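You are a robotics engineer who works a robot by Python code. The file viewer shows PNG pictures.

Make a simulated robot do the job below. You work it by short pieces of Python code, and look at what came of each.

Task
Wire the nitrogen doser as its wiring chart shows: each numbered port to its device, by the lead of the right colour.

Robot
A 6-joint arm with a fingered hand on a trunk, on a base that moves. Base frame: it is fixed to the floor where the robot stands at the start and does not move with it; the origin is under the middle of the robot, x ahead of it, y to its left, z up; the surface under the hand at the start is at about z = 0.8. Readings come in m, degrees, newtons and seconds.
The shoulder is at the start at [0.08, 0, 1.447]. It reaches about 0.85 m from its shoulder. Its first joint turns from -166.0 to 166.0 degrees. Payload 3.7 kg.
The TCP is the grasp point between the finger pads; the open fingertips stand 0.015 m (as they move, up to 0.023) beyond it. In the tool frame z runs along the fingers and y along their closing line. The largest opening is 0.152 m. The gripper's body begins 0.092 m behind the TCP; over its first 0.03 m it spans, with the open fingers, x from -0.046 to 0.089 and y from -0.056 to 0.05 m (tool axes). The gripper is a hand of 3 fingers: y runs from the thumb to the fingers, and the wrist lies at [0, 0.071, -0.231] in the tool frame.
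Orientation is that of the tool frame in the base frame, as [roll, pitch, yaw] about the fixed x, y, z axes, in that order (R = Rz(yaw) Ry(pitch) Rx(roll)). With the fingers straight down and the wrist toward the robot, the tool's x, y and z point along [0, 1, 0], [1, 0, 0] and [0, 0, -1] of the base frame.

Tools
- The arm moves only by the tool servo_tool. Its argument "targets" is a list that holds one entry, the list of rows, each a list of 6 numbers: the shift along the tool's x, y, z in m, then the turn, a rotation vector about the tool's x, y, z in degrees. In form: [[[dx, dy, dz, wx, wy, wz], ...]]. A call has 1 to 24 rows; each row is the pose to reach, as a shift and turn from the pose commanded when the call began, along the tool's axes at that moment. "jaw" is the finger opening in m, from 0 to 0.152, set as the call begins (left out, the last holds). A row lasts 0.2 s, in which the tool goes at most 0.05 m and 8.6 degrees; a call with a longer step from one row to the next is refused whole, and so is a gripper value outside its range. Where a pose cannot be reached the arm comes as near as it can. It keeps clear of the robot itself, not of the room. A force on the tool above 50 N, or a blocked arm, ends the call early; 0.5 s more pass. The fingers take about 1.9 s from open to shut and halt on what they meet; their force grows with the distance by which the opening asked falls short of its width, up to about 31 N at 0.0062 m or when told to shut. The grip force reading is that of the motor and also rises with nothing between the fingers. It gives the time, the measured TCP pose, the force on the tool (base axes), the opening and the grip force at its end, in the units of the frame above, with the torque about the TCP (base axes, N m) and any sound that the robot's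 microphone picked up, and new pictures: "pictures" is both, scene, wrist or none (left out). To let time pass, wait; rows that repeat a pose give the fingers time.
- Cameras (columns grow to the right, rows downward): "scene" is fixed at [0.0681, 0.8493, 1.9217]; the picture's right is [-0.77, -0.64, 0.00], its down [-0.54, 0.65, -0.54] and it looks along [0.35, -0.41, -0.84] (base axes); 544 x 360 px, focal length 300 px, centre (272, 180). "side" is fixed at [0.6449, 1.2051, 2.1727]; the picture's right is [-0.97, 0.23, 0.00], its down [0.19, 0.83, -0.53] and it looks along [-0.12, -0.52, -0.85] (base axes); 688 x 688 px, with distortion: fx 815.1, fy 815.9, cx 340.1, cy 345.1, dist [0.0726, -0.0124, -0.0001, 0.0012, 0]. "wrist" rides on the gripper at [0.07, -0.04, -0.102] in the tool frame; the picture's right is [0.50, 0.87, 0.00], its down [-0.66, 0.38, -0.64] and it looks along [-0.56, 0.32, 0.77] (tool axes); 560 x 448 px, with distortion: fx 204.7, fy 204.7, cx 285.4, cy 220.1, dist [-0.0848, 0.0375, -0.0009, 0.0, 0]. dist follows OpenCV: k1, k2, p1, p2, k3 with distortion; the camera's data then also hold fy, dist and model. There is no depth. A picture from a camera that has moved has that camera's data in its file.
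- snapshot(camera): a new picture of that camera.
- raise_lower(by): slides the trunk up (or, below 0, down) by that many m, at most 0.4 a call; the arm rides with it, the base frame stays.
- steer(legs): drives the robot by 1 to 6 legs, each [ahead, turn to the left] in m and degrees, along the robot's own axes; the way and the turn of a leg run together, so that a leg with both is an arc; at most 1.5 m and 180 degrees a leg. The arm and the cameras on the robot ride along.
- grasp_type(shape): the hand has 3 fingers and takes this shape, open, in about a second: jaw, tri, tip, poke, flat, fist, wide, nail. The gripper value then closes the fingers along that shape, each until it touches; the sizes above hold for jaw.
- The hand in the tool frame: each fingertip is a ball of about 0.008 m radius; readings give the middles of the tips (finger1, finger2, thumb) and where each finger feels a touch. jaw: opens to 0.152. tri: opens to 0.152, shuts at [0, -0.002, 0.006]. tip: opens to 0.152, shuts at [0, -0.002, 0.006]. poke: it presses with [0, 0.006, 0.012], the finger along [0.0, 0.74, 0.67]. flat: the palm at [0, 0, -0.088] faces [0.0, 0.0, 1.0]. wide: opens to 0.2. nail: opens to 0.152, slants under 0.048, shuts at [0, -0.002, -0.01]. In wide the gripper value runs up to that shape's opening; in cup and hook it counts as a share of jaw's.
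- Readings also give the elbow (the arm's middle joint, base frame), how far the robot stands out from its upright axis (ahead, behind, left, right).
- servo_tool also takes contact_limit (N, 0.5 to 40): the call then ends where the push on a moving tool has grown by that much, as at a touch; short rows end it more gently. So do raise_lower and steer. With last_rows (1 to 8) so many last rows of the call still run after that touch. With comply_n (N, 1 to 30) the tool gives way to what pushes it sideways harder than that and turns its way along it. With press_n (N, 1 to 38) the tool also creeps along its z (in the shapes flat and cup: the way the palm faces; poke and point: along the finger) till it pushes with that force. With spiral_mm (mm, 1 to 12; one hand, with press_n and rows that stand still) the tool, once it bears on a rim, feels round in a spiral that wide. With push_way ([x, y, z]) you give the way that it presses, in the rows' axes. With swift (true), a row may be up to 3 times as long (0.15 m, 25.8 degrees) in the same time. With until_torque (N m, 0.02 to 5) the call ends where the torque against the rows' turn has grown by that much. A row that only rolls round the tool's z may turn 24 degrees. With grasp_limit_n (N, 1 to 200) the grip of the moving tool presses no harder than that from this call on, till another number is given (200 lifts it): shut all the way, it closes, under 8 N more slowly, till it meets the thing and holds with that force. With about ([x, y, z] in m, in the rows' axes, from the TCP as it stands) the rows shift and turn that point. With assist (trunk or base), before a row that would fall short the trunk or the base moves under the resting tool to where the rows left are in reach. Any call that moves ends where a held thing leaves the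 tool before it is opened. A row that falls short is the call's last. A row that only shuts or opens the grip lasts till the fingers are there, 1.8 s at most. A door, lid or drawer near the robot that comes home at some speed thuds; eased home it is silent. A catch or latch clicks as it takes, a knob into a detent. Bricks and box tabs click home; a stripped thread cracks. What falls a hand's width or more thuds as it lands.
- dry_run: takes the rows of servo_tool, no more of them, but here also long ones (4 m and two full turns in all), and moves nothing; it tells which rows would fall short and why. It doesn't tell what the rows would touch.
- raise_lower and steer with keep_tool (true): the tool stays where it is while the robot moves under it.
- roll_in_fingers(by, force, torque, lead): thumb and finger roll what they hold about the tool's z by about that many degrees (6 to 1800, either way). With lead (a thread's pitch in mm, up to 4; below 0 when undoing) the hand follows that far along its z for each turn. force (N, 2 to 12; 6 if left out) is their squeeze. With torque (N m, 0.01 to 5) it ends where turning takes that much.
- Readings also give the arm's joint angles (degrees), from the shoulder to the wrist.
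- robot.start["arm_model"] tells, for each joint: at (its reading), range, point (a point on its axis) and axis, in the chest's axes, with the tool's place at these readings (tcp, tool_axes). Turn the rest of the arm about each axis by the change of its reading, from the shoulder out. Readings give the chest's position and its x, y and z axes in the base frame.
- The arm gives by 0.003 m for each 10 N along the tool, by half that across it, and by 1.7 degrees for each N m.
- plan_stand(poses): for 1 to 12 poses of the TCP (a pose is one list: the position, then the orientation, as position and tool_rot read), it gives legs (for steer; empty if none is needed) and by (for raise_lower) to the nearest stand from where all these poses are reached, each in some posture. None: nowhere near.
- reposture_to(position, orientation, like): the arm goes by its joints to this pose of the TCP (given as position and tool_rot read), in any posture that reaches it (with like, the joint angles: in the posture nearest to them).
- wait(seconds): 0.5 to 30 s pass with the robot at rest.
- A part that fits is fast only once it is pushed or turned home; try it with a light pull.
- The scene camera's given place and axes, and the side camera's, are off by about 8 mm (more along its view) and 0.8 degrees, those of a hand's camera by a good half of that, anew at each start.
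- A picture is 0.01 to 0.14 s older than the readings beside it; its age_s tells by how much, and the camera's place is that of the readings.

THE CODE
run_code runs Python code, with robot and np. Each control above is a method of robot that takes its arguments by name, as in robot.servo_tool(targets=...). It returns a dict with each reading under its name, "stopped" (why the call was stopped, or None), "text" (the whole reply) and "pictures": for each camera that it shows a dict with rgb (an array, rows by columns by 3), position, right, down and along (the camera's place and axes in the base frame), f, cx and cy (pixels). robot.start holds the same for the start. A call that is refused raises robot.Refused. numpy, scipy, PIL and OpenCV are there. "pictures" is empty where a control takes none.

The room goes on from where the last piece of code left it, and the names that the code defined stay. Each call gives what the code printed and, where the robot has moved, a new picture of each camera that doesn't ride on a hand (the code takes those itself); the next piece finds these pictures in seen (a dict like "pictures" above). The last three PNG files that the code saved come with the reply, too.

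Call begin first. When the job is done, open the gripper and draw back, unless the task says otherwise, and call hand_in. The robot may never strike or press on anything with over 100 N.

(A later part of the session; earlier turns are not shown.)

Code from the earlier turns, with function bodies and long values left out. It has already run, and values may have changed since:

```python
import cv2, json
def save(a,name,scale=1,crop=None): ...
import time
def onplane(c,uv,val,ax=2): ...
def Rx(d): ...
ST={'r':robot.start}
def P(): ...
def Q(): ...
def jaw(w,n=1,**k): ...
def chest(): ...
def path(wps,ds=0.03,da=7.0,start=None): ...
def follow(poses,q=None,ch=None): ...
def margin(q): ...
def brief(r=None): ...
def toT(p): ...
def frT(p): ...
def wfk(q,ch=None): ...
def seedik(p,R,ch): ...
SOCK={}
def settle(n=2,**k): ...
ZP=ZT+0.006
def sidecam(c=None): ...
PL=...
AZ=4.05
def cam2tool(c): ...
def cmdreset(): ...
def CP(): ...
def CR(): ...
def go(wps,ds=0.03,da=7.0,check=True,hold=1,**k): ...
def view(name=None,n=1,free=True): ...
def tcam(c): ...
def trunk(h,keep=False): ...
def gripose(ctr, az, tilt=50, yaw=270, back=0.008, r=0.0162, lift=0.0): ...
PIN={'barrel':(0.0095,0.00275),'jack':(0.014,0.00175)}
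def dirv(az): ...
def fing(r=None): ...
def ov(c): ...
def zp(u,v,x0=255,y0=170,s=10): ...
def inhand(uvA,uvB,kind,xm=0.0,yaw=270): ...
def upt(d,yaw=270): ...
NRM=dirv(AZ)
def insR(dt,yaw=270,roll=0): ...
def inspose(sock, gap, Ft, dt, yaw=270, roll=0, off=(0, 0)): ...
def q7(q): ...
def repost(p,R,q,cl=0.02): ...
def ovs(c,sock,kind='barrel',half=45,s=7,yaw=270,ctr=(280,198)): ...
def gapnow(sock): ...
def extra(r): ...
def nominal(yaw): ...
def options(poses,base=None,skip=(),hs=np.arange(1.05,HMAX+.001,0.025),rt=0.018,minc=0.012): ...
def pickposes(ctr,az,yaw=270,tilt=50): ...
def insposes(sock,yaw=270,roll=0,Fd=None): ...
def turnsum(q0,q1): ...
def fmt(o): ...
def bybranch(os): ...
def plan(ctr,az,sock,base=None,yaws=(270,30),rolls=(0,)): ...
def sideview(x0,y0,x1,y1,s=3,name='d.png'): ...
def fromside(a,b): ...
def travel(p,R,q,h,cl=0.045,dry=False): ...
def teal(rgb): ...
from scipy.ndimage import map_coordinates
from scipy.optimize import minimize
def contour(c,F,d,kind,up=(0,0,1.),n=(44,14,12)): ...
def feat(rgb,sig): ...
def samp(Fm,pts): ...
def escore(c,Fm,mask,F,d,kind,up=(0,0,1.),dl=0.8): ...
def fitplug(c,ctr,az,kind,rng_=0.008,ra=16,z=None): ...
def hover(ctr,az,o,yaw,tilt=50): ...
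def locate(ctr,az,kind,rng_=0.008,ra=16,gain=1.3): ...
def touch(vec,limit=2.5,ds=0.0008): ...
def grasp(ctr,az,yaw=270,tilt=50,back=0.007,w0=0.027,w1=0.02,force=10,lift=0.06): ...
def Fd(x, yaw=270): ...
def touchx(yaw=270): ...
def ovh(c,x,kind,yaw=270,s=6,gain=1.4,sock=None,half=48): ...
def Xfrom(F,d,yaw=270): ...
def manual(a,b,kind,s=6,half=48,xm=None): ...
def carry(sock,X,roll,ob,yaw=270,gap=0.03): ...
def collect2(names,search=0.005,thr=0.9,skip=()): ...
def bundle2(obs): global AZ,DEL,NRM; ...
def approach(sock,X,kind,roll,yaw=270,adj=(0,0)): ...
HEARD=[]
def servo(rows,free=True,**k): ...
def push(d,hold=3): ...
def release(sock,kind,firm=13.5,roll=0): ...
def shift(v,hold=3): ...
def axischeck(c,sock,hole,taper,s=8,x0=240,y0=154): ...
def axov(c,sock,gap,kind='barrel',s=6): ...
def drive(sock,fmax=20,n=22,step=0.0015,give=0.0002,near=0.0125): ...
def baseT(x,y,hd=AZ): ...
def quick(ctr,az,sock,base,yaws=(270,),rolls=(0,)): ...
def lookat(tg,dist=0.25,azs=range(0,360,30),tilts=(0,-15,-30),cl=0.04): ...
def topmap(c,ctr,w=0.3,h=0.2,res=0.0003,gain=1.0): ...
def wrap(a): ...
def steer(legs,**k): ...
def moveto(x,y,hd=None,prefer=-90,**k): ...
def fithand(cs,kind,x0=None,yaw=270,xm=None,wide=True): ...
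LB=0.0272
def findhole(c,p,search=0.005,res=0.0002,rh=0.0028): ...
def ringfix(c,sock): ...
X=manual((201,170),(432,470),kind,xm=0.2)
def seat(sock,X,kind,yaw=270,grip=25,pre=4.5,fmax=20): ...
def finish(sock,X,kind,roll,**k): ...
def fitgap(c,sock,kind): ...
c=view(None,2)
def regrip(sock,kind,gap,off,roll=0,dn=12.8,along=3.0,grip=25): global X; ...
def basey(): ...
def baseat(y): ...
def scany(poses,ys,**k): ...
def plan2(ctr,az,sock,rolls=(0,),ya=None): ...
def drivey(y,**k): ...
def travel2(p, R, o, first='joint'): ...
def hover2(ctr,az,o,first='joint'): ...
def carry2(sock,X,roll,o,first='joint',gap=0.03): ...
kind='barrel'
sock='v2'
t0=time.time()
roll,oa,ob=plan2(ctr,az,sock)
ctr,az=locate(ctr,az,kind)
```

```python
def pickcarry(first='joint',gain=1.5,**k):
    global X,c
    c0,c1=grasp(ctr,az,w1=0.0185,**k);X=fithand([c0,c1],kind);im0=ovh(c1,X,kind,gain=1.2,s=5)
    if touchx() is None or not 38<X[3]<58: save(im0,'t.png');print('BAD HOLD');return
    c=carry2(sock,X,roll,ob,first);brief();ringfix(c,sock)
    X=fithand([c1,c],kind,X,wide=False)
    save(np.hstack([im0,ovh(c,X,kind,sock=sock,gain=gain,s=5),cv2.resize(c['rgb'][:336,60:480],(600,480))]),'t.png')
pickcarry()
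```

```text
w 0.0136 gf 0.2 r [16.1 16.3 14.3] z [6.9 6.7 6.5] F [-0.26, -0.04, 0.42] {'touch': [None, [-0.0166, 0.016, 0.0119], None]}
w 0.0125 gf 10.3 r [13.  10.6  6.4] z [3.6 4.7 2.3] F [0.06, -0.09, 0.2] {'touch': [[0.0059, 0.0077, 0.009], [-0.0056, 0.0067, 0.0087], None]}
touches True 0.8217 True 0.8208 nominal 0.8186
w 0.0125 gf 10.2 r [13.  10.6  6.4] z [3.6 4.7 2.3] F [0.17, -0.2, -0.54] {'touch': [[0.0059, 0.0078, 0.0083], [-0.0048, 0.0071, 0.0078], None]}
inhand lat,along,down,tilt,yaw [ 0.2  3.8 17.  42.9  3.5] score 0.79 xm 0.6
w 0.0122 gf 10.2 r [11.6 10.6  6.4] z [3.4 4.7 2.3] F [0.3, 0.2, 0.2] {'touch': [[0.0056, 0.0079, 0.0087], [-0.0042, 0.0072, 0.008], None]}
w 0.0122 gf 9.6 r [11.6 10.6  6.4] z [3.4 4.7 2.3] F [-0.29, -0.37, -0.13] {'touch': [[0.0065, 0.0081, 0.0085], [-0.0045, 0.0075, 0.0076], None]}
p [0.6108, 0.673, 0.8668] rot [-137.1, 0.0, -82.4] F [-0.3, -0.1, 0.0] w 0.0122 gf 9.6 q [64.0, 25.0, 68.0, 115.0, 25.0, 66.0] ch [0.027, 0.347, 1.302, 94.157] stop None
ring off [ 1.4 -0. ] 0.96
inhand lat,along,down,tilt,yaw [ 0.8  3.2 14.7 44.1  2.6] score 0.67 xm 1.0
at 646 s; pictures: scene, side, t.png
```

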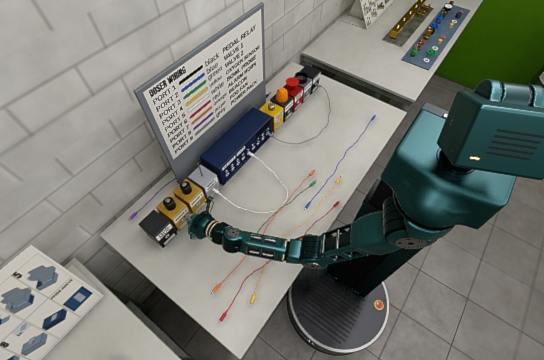

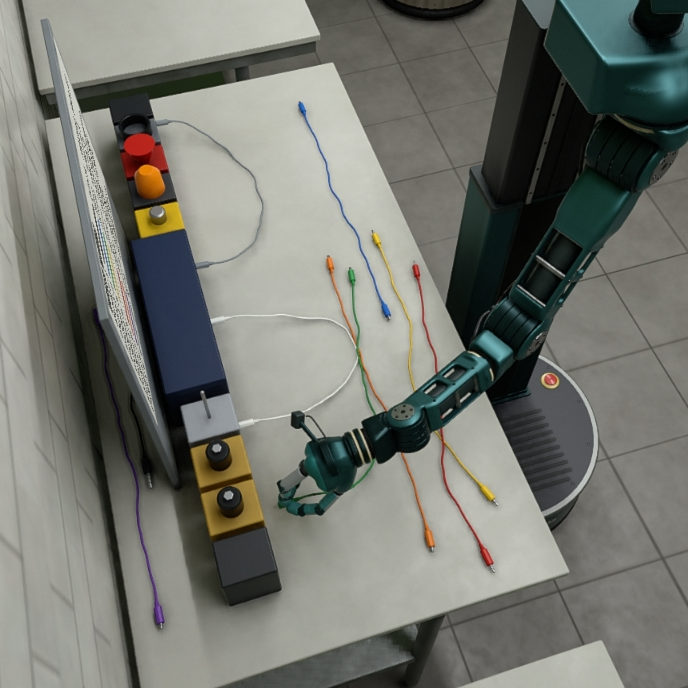

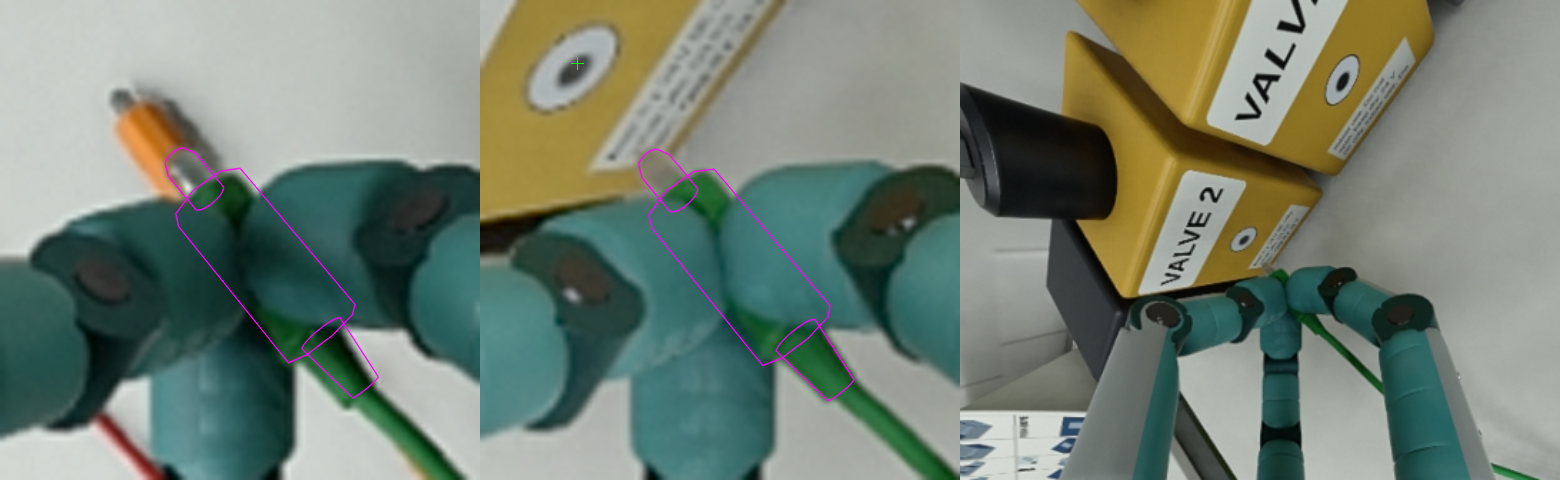

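```python
def seat(sock,X,kind,yaw=270,grip=25,pre=4.5,fmax=20):
    HEARD.clear();log=[];xs=toT(SOCK[sock])[0];ims=[];Fv,d=Fd(X)
    def rec(F): log.append(f"{(xs-toT(P())[0])*1e3:.1f}:{-F[0]:.1f}({F[1]:.1f},{F[2]:.1f})")
    for i in range(12):
        F=push(0.001,2);rec(F)
        if -F[0]>pre or HEARD: break
    c=view(None,1,False);pm=(P()+2*cam2tool(c)[0])/3;depth=PIN[kind][0]-(xs-toT(pm+CR()@Fv)[0]);log.append(f'depth {depth*1e3:.1f}')
    ims.append(ovh(c,X,kind,yaw,4,1.6,sock))
    if depth<0.0022: print(' '.join(log));push(-0.002);return False,ims
    F=push(-0.0015,2);rec(F)
    jaw(0.0,4,free=False,grasp_limit_n=3);F=toT(settle(3,free=False)['mean force']);log.append('eased');rec(F)
    if X[2]>14.3: F=shift(Rx(roll)@[0,0,-min(0.002,(X[2]-13.5)*1e-3)]);log.append('lowered');rec(F)
    jaw(0.0,4,free=False,grasp_limit_n=grip);print(' '.join(log));fing()
    ims.append(ovh(view(None,1,False),X,kind,yaw,4,1.6,sock))
    ok=drive(sock,fmax,near=0.015)
    if not ok: ims.append(ovh(view(None,1,False),X,kind,yaw,4,1.6,sock))
    return ok,ims
def insert():
    approach(sock,X,kind,roll);return finish(sock,X,kind,roll)
ok=insert()
```

```text
ring off [ 2.7 -0.7] 0.96
stopped True pin depth mm 1.5
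w 0.0122 gf 10.2 r [11.6 10.6  6.4] z [3.4 4.7 2.3] F [-0.31, -0.24, 0.41] {'touch': [[0.0068, 0.0084, 0.0083], [-0.0038, 0.0072, 0.008], None]}
29.2:2.1(0.0,-0.0) 28.8:3.3(-0.6,0.7) 27.0:4.3(0.3,-0.1) 26.1:4.8(-0.3,-0.1) depth 3.8 26.4:1.1(-0.8,-0.4) eased 26.4:0.9(0.1,-0.2) lowered 26.0:0.8(-0.5,0.4)
w 0.0109 gf 25.1 r [12.7 10.2  0.6] z [ 5.6  5.1 -1.4] F [-0.69, -0.8, -0.2] {'touch': [[0.0066, 0.0099, 0.0129], [-0.0052, 0.0072, 0.01], None]}
  >> ['heard: snap']
26.1:4.2(-0.9,-0.7) 25.9:5.4(-0.5,-0.2) 25.2:7.6(-0.5,-0.8) 24.2:10.2(-1.0,-0.4) 24.4:12.3(-0.8,0.2) 24.2:14.1(-2.0,0.8) 23.8:16.0(-1.7,1.8) 20.4:16.6(-1.9,1.0) 19.9:17.5(-1.0,1.2) 18.7:18.4(-2.3,2.1) 16.7:17.4(-1.6,2.1) 12.4:13.2(-1.2,2.3) snap 12.3:15.0(-1.9,2.7) 12.2:16.3(-0.8,1.5)
w 0.0111 gf 25.2 r [11.6 11.   1.4] z [ 5.3  4.  -1.7] F [-16.24, -1.91, 1.55] {'touch': [[0.0045, 0.0075, 0.0113], [-0.0053, 0.0066, 0.0084], None]}
SNAP
unloaded [ 1.   1.2 -1.2] back 11 [ 1.  -0.4  1.1]
w 0.0152 gf 0.0 r [16.2 17.8 16.5] z [7.1 5.9 6.4] F [0.25, -0.03, 0.13] {}
at 701 s; pictures: scene, side, f.png
```

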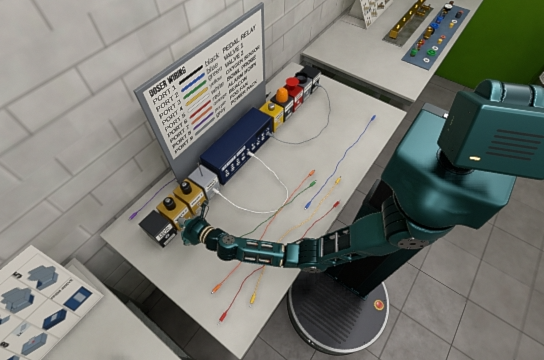

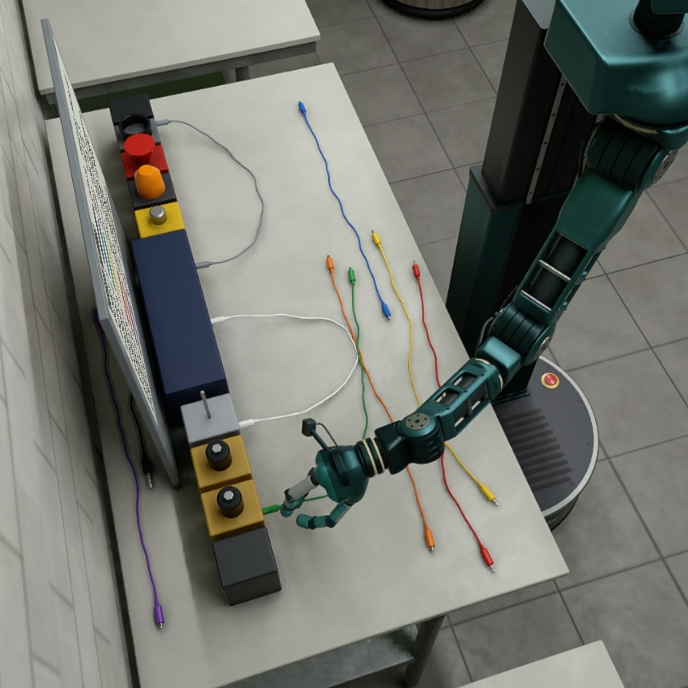

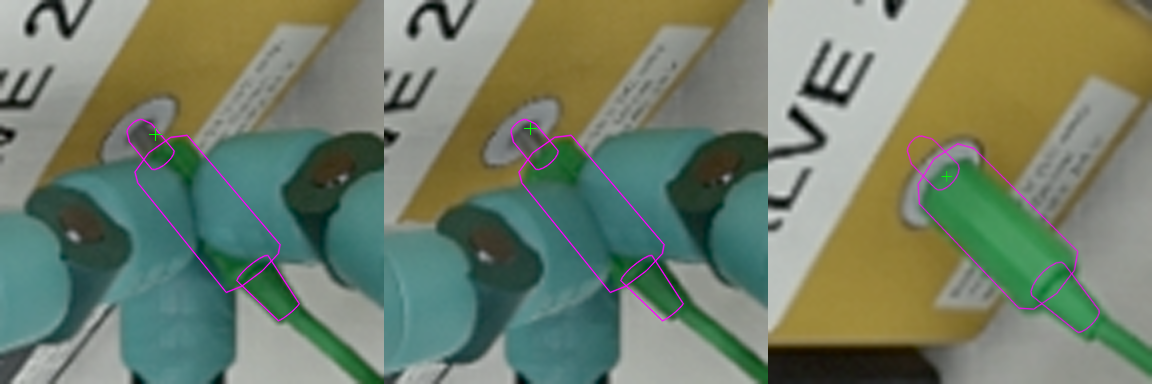

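```python
for k,y in {'probe':0.4592,'v1':0.5446,'v2':0.630,'relay':0.7153}.items(): SOCK[k]=frT([0.706,y,0.8488])
def insert(grip=30):
    approach(sock,X,kind,roll);return finish(sock,X,kind,roll,grip=grip,fmax=23)
ST['sv']=(0,0,1)
ctr,az=fromside((351.5,276),(351,266.5));kind='barrel';sock='3';print(ctr,az)
roll,oa,ob=plan2(ctr,az,sock)
def leave():
    ps=[(CP()-NRM*0.03+[0,0,0.02],CR())];qs,es=follow(path(ps,start=(CP(),CR())))
    if es.max()<1e-3 and margin(qs)>2: go(ps)
    else: trunk(chest()[2]+0.03)
leave();hover2(ctr,az,oa);brief()
ctr,az=locate(ctr,az,kind)
```

```text
[0.385  0.1969 0.8065] -101.36543026381065
32 roll 0 | y=0.48 h=1.250 m=27 cl=0.054 q=[108, 25, 79, -89, -88, -104] | y=-0.03 h=1.200 m=26 cl=0.055 q=[53, 24, 95, -54, -47, -135] | turn 106
31 roll 0 | y=0.48 h=1.250 m=27 cl=0.054 q=[108, 25, 79, -89, -88, -104] | y=-0.08 h=1.200 m=29 cl=0.062 q=[48, 29, 86, -62, -49, -127] | turn 106
base T [0.053 0.482] 93.8
p [0.3922, 0.2388, 0.8496] rot [-130.1, 0.1, 168.8] F [0.4, -0.1, 0.8] w 0.0287 gf 0.1 q [108.0, 24.0, 71.0, -90.0, -87.0, -95.0] ch [0.018, 0.486, 1.251, 93.836] stop None
plug [0.3834 0.1933 0.8065] -94.2 score 0.95 moved [-1.6 -3.5  0. ]
at 717 s; pictures: scene, side, t.png
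```

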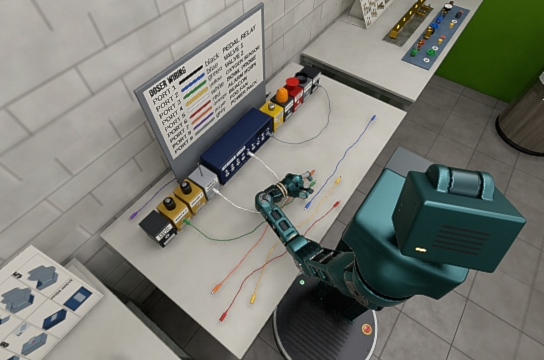

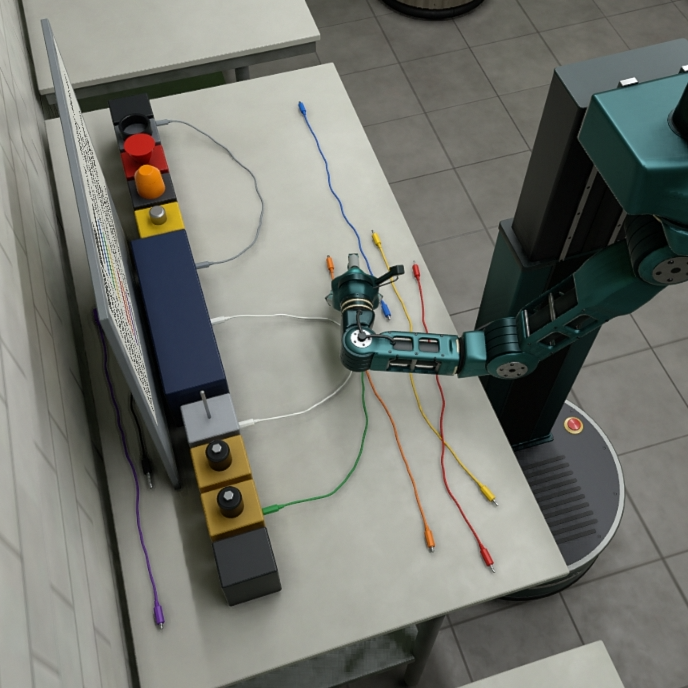

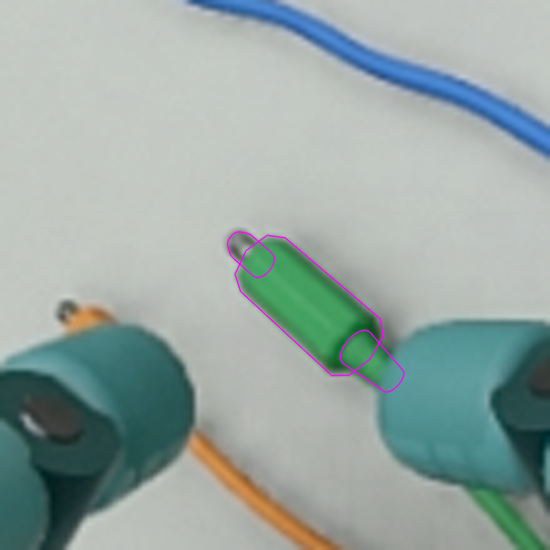

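```python
def listins(sock,ys,cls,rolls=(0,)):
    out=[]
    for roll in rolls:
        for o in scany(insposes(sock,270,roll),ys):
            if np.sign(o['q0'][3]+o['q0'][5])==cls: o['roll']=roll;out.append(o);print(len(out)-1,f"roll {roll} y={o['y']:.2f} {fmt(o)}")
    return out
L=listins(sock,[0.1,0.15,0.25,0.3,0.35,0.4,0.45],-1)
```

```text
0 roll 0 y=0.10 h=1.200 m=16 cl=0.043 q=[71, 15, 111, -30, -42, -156]
1 roll 0 y=0.15 h=1.250 m=8 cl=0.062 q=[79, 10, 106, -23, -30, -160]
2 roll 0 y=0.25 h=1.350 m=-2 cl=0.062 q=[95, 6, 89, -141, 9, -39]
3 roll 0 y=0.30 h=1.250 m=9 cl=0.062 q=[104, 10, 106, -152, 31, -25]
4 roll 0 y=0.35 h=1.250 m=13 cl=0.062 q=[112, 13, 102, -139, 34, -37]
at 717 s; pictures: none, as the robot has not moved
```

```python
ob=L[4];roll=0
pickcarry(gain=1.8)
```

```text
w 0.0133 gf 0.2 r [16.1 15.6 15.1] z [5.9 7.  6.1] F [-0.04, 0.29, 0.14] {}
w 0.0082 gf 0.0 r [13.9 14.3 13.2] z [7.  6.9 6.5] F [-0.01, 0.12, 0.49] {'touch': [[0.0054, 0.0083, 0.0078], [-0.0058, 0.0074, 0.0077], None]}
touches True 0.8206 True 0.8194 nominal 0.8186
w 0.0082 gf 0.0 r [11.4 11.2 13.2] z [6.3 5.4 6.5] F [0.17, 0.0, -0.54] {'touch': [[0.006, 0.009, 0.0143], [-0.0054, 0.0088, 0.0144], None]}
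inhand lat,along,down,tilt,yaw [-0.  -1.  17.7 50.1  2.7] score 0.78 xm 0.3
base T [0.051 0.348] 94.2
w 0.0087 gf 0.2 r [12.  12.4 13.2] z [6.4 6.3 6.5] F [0.0, 0.3, 0.2] {}
w 0.0087 gf 0.1 r [12.  12.4 13.2] z [6.4 6.3 6.5] F [0.36, 0.18, -0.04] {}
p [0.6338, 0.3425, 0.868] rot [-130.0, -0.2, -83.5] F [-0.8, -0.7, 0.6] w 0.0087 gf 0.1 q [110.0, 19.0, 83.0, -116.0, 26.0, -61.0] ch [0.027, 0.352, 1.251, 94.204] stop None
ring off [-1.2  0.7] 0.98
inhand lat,along,down,tilt,yaw [-0.2 -0.  20.7 44.8  1.7] score 0.48 xm 0
at 743 s; pictures: scene, side, t.png
```

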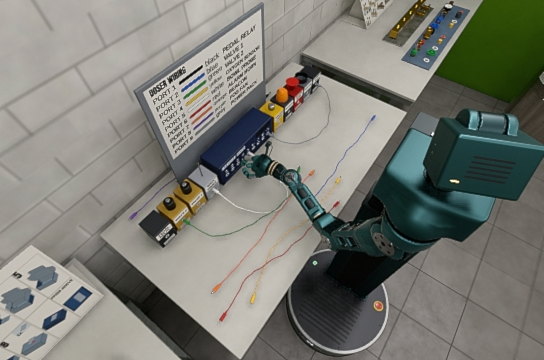

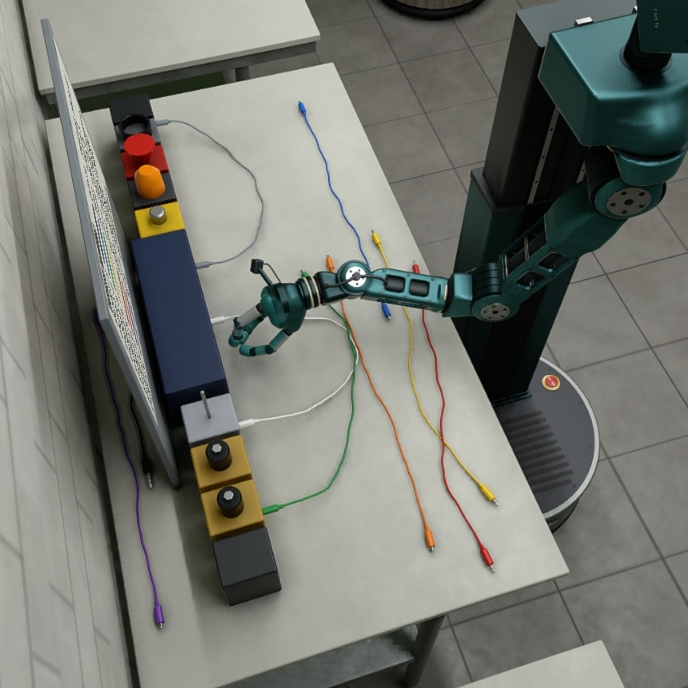

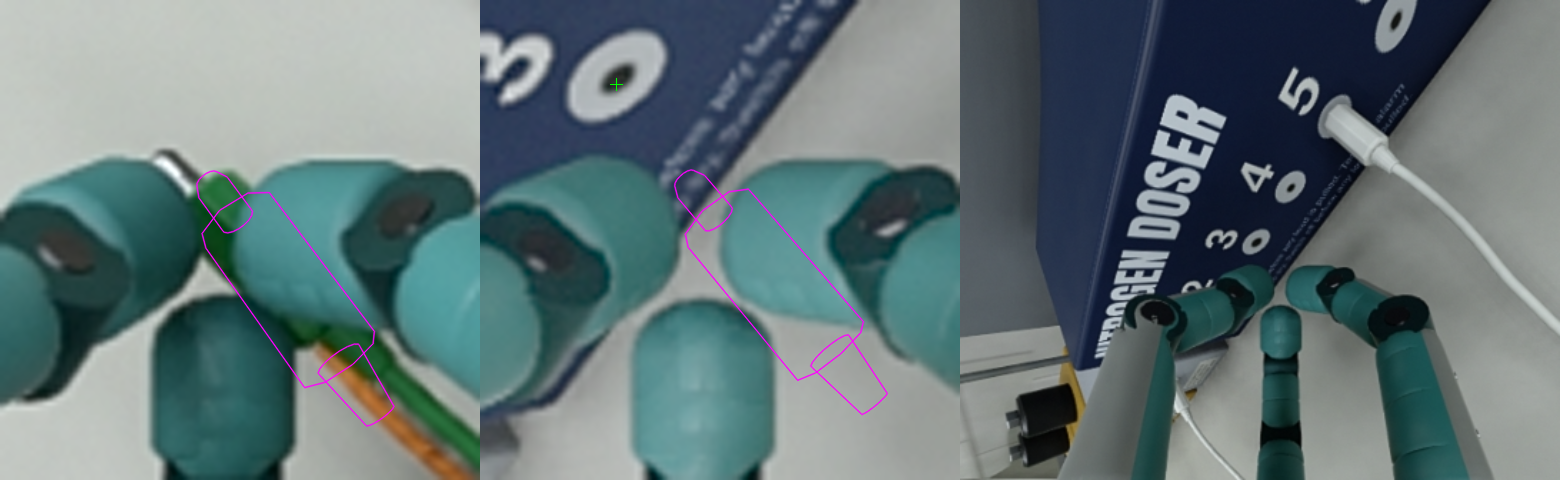

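```python
def grasp(ctr,az,yaw=270,tilt=50,back=0.007,w0=0.027,w1=0.0185,force=10,lift=0.06):
    p,R=gripose(ctr,az,tilt,yaw,back=back)
    go([(p+[0,0,0.022]-dirv(az)*0.004,R)],ds=0.012,jaw=w0,grasp_limit_n=force)
    go([(p+[0,0,0.008],R)],ds=0.005)
    a=touch([0,0,-0.012]);z1=P()[2]
    jaw(w1,3,free=False)
    b=touch([0,0,-0.004],2.0,0.0007);z2=P()[2]
    jaw(0.014,4,free=False)
    for w in (0.007,0.003,0.0):
        r=jaw(w,6,free=False,grasp_limit_n=force)
        if r['gripper_force']>force*0.8: break
    fing();print('touches',a,z1,b,z2,'nominal',round(p[2],4),'asked',w)
    if r['gripper_force']<force*0.7 or touchx() is None: raise RuntimeError('no grip')
    c0=view(None,1,False)
    go([(CP()+[0,0,0.01],CR())],ds=0.003,free=False);cmdreset()
    if ST['r']['gripper_force']<force*0.7 or touchx() is None: fing();raise RuntimeError('grip lost')
    go([(CP()+[0,0,lift-0.01],CR())],ds=0.01);c=view('inhand',2);fing()
    if ST['r']['gripper_force']<force*0.7 or touchx() is None: raise RuntimeError('grip lost')
    return c0,c
go([(CP()-NRM*0.04+[0,0,0.03],CR())]);trunk(1.35)
sideview(250,220,400,370,5)
```

```text
at 746 s; pictures: scene, side, d.png
```

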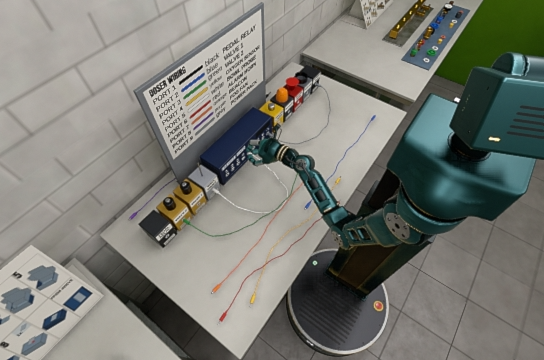

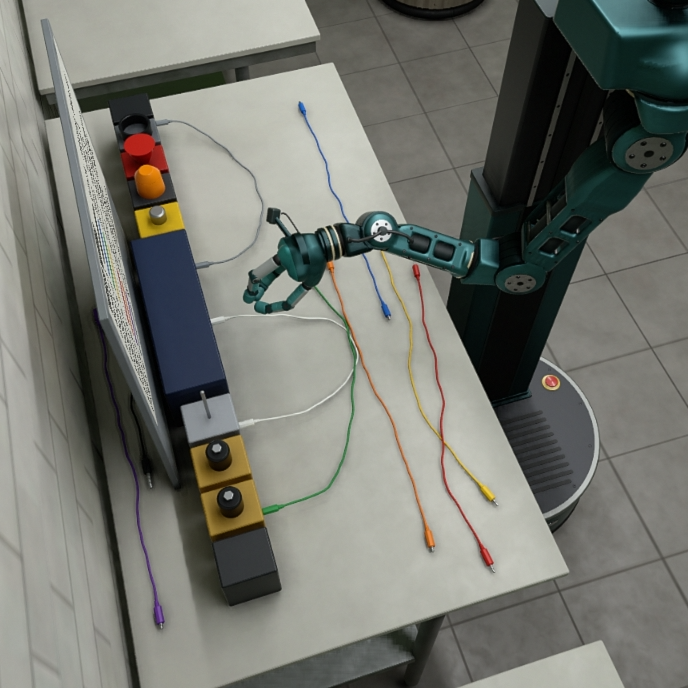

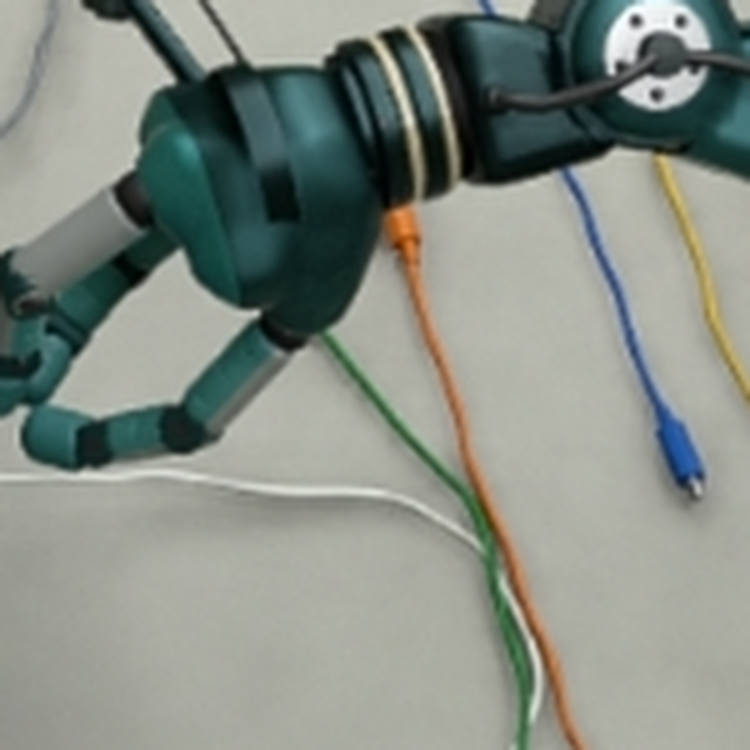

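```python
ST['sv']=(0,0,1)
ctr,az=fromside((307,277),(299,266));print(ctr,az)
oa=bybranch(options(pickposes(ctr,az)))
for o in oa: print(fmt(o))
oa=[o for o in oa if o['q0'][3]+o['q0'][5]<0][0];oa['y']=basey()
hover2(ctr,az,oa);brief()
ctr,az=locate(ctr,az,kind,0.014,24)
```

```text
[0.4762 0.1778 0.8065] -72.24789603630778
h=1.300 m=42 cl=0.054 q=[94, 13, 87, -87, -73, -100]
p [0.4631, 0.2195, 0.8513] rot [-129.8, -0.4, -162.5] F [0.2, 0.2, 0.0] w 0.03 gf 0.0 q [94.0, 13.0, 77.0, -90.0, -72.0, -90.0] ch [0.028, 0.352, 1.302, 94.204] stop None
plug [0.475  0.1762 0.8065] -65.4 score 0.96 moved [-1.2 -1.6  0. ]
at 751 s; pictures: scene, side, t.png
```

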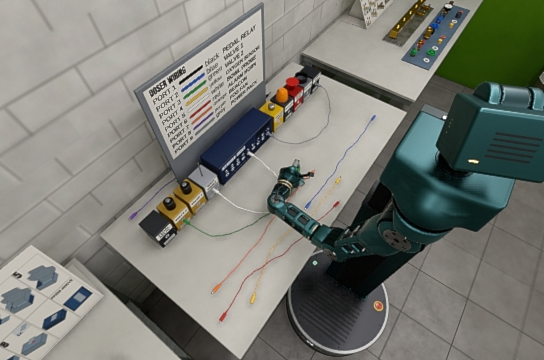

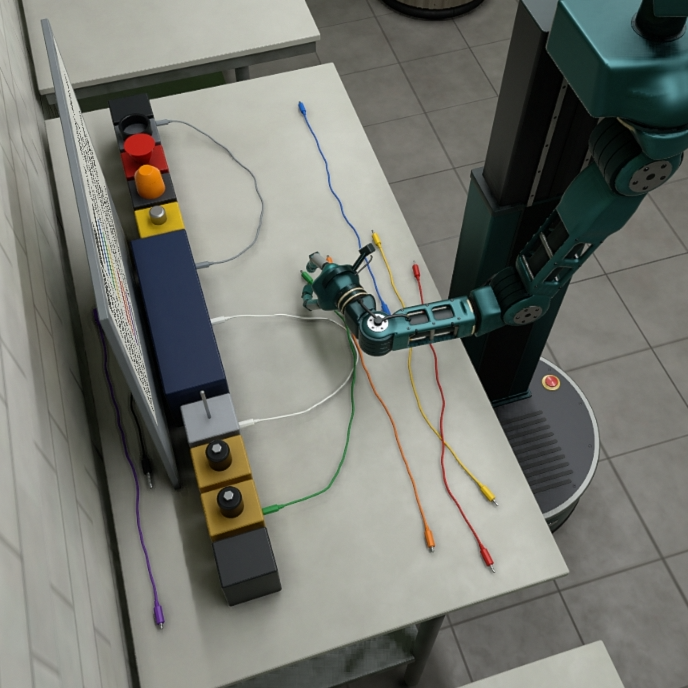

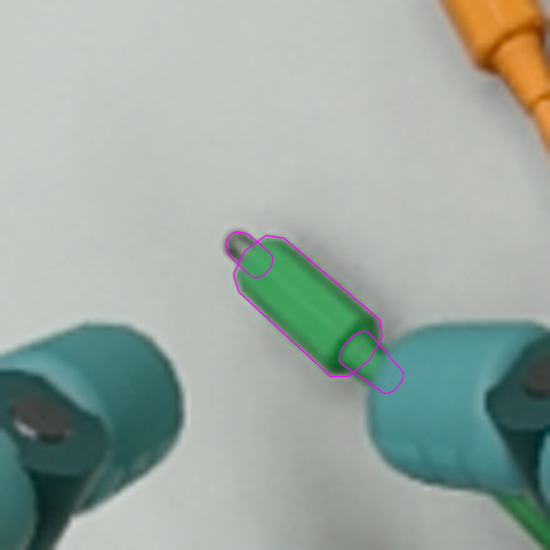

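```python
pickcarry(gain=1.8)
```

```text
w 0.0138 gf 10.1 r [12.7 11.6  5.6] z [4.2 3.7 1.5] F [0.14, -0.21, 0.81] {'touch': [[0.005, 0.0076, 0.006], [-0.0041, 0.0076, 0.0064], None]}
touches True 0.8209 True 0.8186 nominal 0.8186 asked 0.007
w 0.0138 gf 10.5 r [12.7 11.6  5.6] z [4.2 3.7 1.5] F [0.02, 0.14, -0.21] {'touch': [[0.0053, 0.0067, 0.0065], [-0.0052, 0.006, 0.0065], None]}
inhand lat,along,down,tilt,yaw [-0.   2.1 14.6 45.5  3.3] score 0.68 xm 0.1
w 0.0137 gf 10.0 r [12.7 11.6  5.6] z [4.2 3.7 1.5] F [-0.9, -0.4, -0.8] {'touch': [[0.0042, 0.0074, 0.006], [-0.0052, 0.0067, 0.006], None]}
w 0.0137 gf 10.3 r [12.7 11.6  5.6] z [4.2 3.7 1.5] F [0.61, 0.01, 0.08] {'touch': [[0.0052, 0.0068, 0.0057], [-0.0054, 0.007, 0.0057], None]}
p [0.6315, 0.3416, 0.8636] rot [-134.7, 0.0, -82.6] F [0.4, -1.1, 0.1] w 0.0137 gf 10.3 q [111.0, 21.0, 84.0, -127.0, 30.0, -50.0] ch [0.026, 0.353, 1.25, 94.204] stop None
ring off [-0.5  1. ] 0.98
inhand lat,along,down,tilt,yaw [ 0.   1.3 13.8 42.8  4.7] score 0.7 xm -0.1
at 783 s; pictures: scene, side, t.png
```

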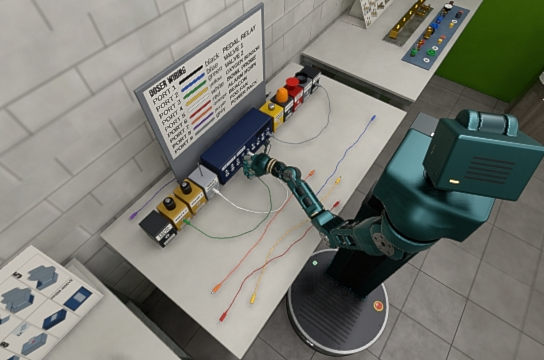

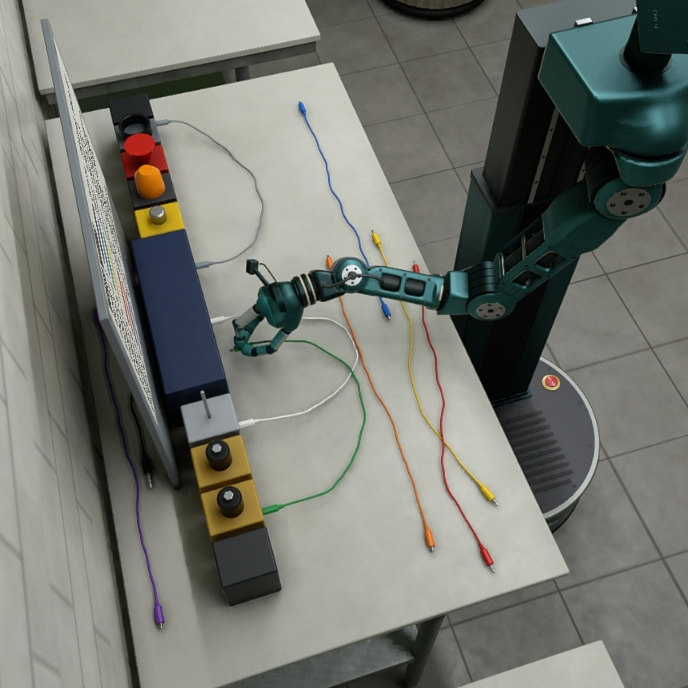

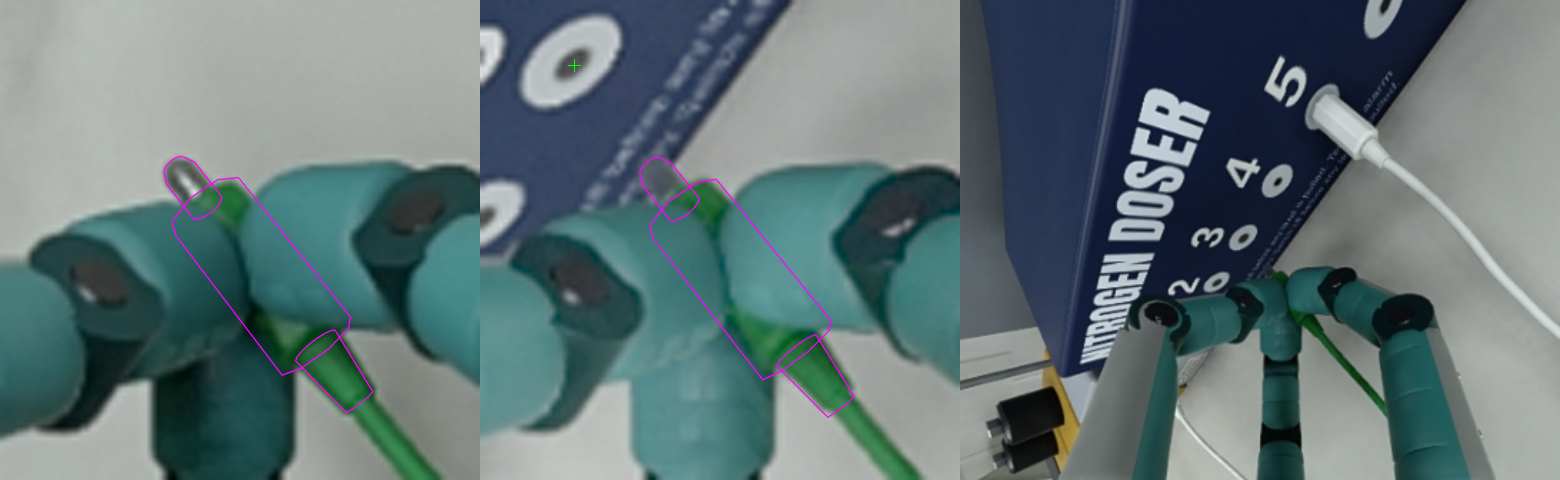

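```python
X=manual((180,172),(357,400),kind,s=5,xm=0.0)
ok=insert()
```

```text
F [ 1.1 -3.8 24.9] tilt 47.0 yaw 2.6 res [0.7 0.4 1.3]
[ 0.3  2.5 14.1 47.   2.6]
ring off [0.3 0.4] 0.98
stopped True pin depth mm 0.9
w 0.0137 gf 9.7 r [12.7 11.6  5.6] z [4.2 3.7 1.5] F [-0.74, -0.67, -0.37] {'touch': [[0.0048, 0.0071, 0.0068], [-0.005, 0.0075, 0.0064], None]}
28.8:1.8(-0.8,-0.2) 27.6:3.0(-0.6,0.0) 27.1:4.2(-0.4,-0.1) 26.7:4.9(-0.3,0.6) depth 2.3 26.7:3.0(-0.7,0.4) eased 25.6:-0.1(0.4,-0.1)
w 0.011 gf 30.1 r [12.3 11.7  2.7] z [ 4.5  4.3 -3.1] F [0.26, 0.11, -0.48] {'touch': [[0.0065, 0.0087, 0.0123], [-0.0054, 0.008, 0.0105], None]}
  >> ['heard: snap']
26.9:2.5(-0.8,-1.7) 26.5:5.6(-0.7,-1.0) 24.9:8.2(-0.2,-2.2) 24.9:9.4(-0.2,-1.9) 23.8:7.5(-0.7,-0.4) 22.3:10.4(-0.3,0.2) 19.6:8.7(-0.4,-0.2) 19.5:7.1(0.5,1.5) 19.3:9.4(0.6,0.6) 18.6:11.0(-0.2,0.8) 16.9:11.4(0.3,1.2) snap 16.3:13.9(1.1,1.9) 15.8:13.4(0.4,1.4)
w 0.0109 gf 30.3 r [10.3 11.4  1.9] z [ 3.3  3.2 -1.7] F [-13.38, -0.56, 1.41] {'touch': [[0.005, 0.0065, 0.0065], [-0.0047, 0.0061, 0.0071], None]}
SNAP
16.9:13.5 15.3:15.6 unloaded [-1.4  0.2  0.4] back 9 [1.7 1.2 2. ]
w 0.016 gf 0.0 r [16.9 17.  16.1] z [6.4 7.1 5.3] F [-0.33, 0.01, 0.23] {}
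at 844 s; pictures: scene, side, f.png
```

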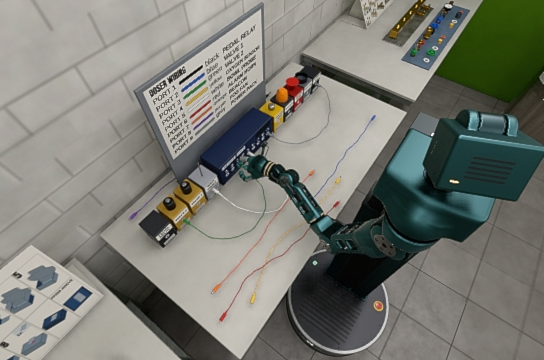

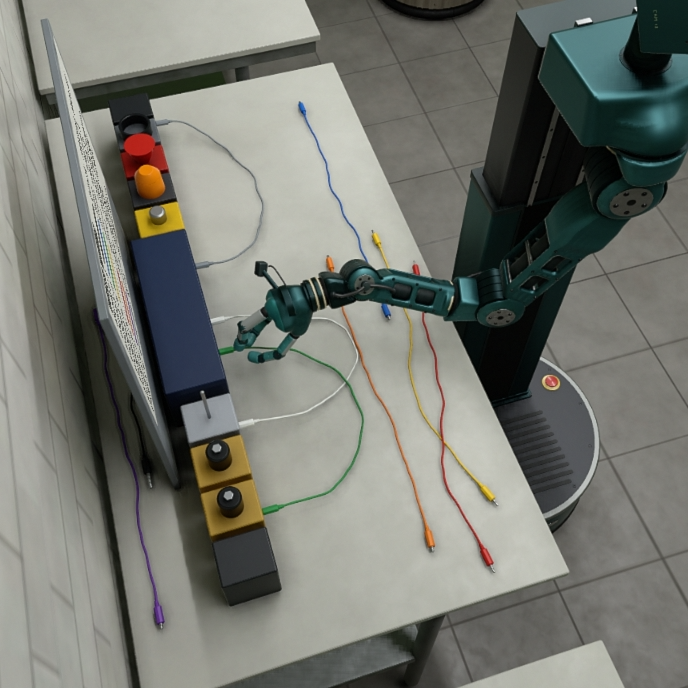

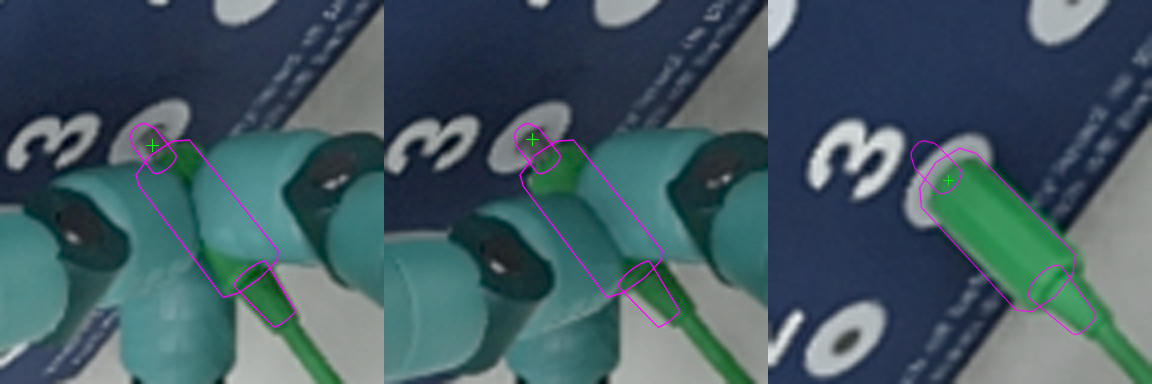

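```python
ctr,az=PL['redL'];kind='jack';sock='6'
roll,oa,ob=plan2(ctr,az,sock)
leave();hover2(ctr,az,oa);brief()
ctr,az=locate(ctr,az,kind)
```

```text
37 roll 0 | y=0.35 h=1.300 m=43 cl=0.054 q=[71, 6, 97, 86, -72, 103] | y=0.26 h=1.200 m=20 cl=0.044 q=[114, 17, 108, 37, -43, 150] | turn 92
36 roll 0 | y=0.32 h=1.300 m=47 cl=0.054 q=[67, 7, 95, 85, -68, 103] | y=0.26 h=1.200 m=20 cl=0.044 q=[114, 17, 108, 37, -43, 150] | turn 92
p [0.3112, 0.7831, 0.8515] rot [-129.8, -0.3, 4.7] F [0.4, -0.2, 0.2] w 0.0295 gf 0.0 q [71.0, 6.0, 88.0, 89.0, -72.0, 93.0] ch [0.028, 0.352, 1.301, 94.204] stop None
plug [0.3057 0.8176 0.8065] 109.0 score 0.88 moved [ 1.2 -9.5  0. ]
at 854 s; pictures: scene, side, t.png
```

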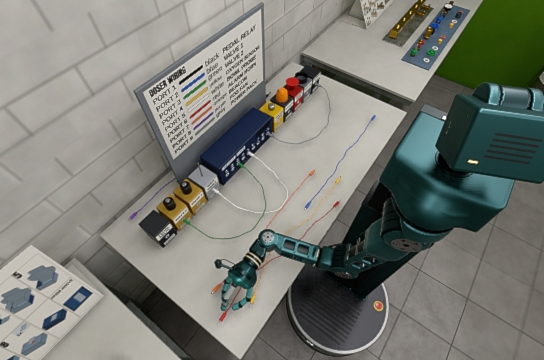

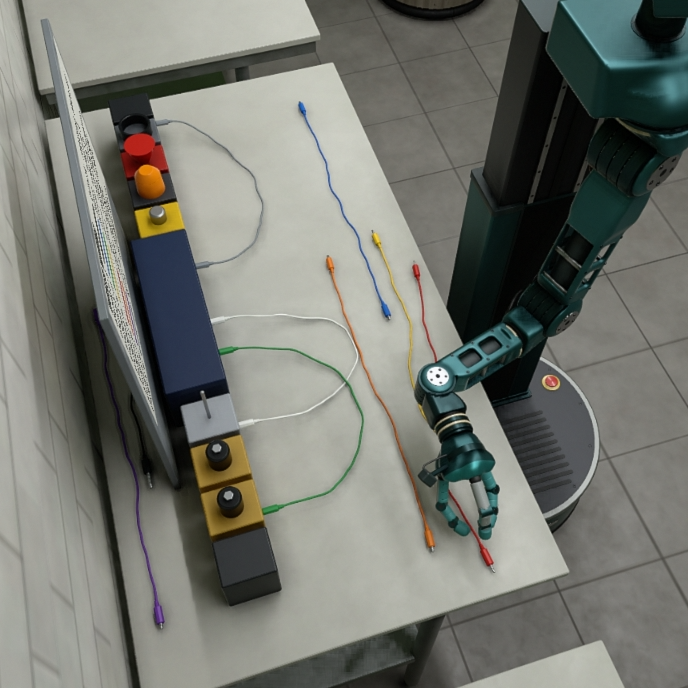

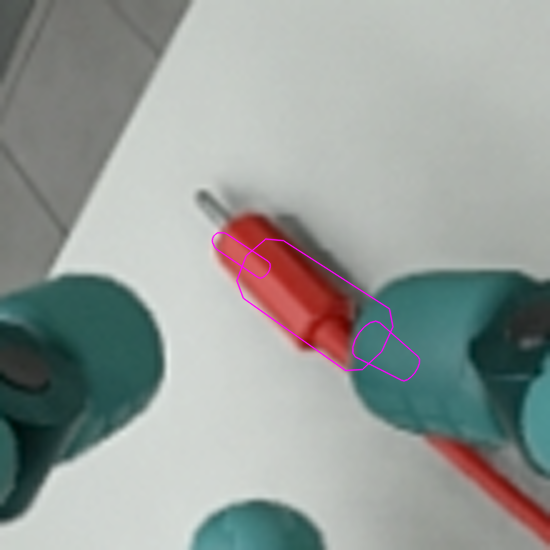

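```python
def colmap(rgb,col):
    a=cv2.GaussianBlur(rgb,(0,0),0.6);h=cv2.cvtColor(a,cv2.COLOR_RGB2HSV).astype(float);H,S,V=h[...,0]*2,h[...,1]/255,h[...,2]/255
    hc={'red':0,'orange':25,'yellow':50,'green':135,'blue':217,'purple':272}
    if col in hc: return (np.exp(-(wrap(H-hc[col])/14)**2)*np.clip((S-0.25)/0.2,0,1)).astype(np.float32)
    if col=='black': med=cv2.medianBlur(a.max(2),41)/255.;return (np.clip((0.62-V/np.maximum(med,0.05))/0.25,0,1)*~teal(rgb)).astype(np.float32)
def fitplug(c,ctr,az,kind,rng_=0.008,ra=16,z=None):
    z=ZP if z is None else z;mask=teal(c['rgb']).astype(np.float32);CM=colmap(c['rgb'],COL)
    def sc_(x,Fm,dl):
        d=dirv(x[2]);F=np.array([x[0]/1e3,x[1]/1e3,z])+d*LB/2
        pts,nr,w=contour(c,F,d,kind);g=np.linalg.norm(samp(Fm,pts+nr*dl)-samp(Fm,pts-nr*dl),axis=1)
        w=w*(1-map_coordinates(mask,[pts[:,1],pts[:,0]],order=1,mode='nearest'));s=(w*np.tanh(g/0.45)).sum()/55
        if CM is not None:
            i=map_coordinates(CM,(pts-nr*dl*1.3).T[::-1],order=1);o=map_coordinates(CM,(pts+nr*dl*1.3).T[::-1],order=1);k=np.ones(len(pts));k[44:58]=0
            s+=1.5*(w*k*(i-o)).sum()/45
        return s
    F1=feat(c['rgb'],1.2);F2=feat(c['rgb'],0.6);g=np.arange(-rng_,rng_+1e-6,0.002)*1e3
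    L=sorted([(-sc_((ctr[0]*1e3+i,ctr[1]*1e3+j,az+a),F1,1.5),ctr[0]*1e3+i,ctr[1]*1e3+j,az+a) for i in g for j in g for a in np.arange(-ra,ra+.1,8)])
    best=None
    for l in L[:6]:
        x0=np.array(l[1:]);s=minimize(lambda x:-sc_(x,F2,0.8),x0,method='Nelder-Mead',options=dict(initial_simplex=x0+np.vstack([np.zeros(3),np.diag([1,1,3.])]),xatol=0.05,fatol=1e-4))
        if best is None or s.fun<best.fun:best=s
    return np.array([best.x[0]/1e3,best.x[1]/1e3,z]),best.x[2],-best.fun
COL='red';ctr,az=locate(*PL['redL'],kind)
```

```text
plug [0.3031 0.8256 0.8065] 98.2 score 1.87 moved [-1.3 -1.5  0. ]
at 855 s; pictures: scene, side, t.png
```

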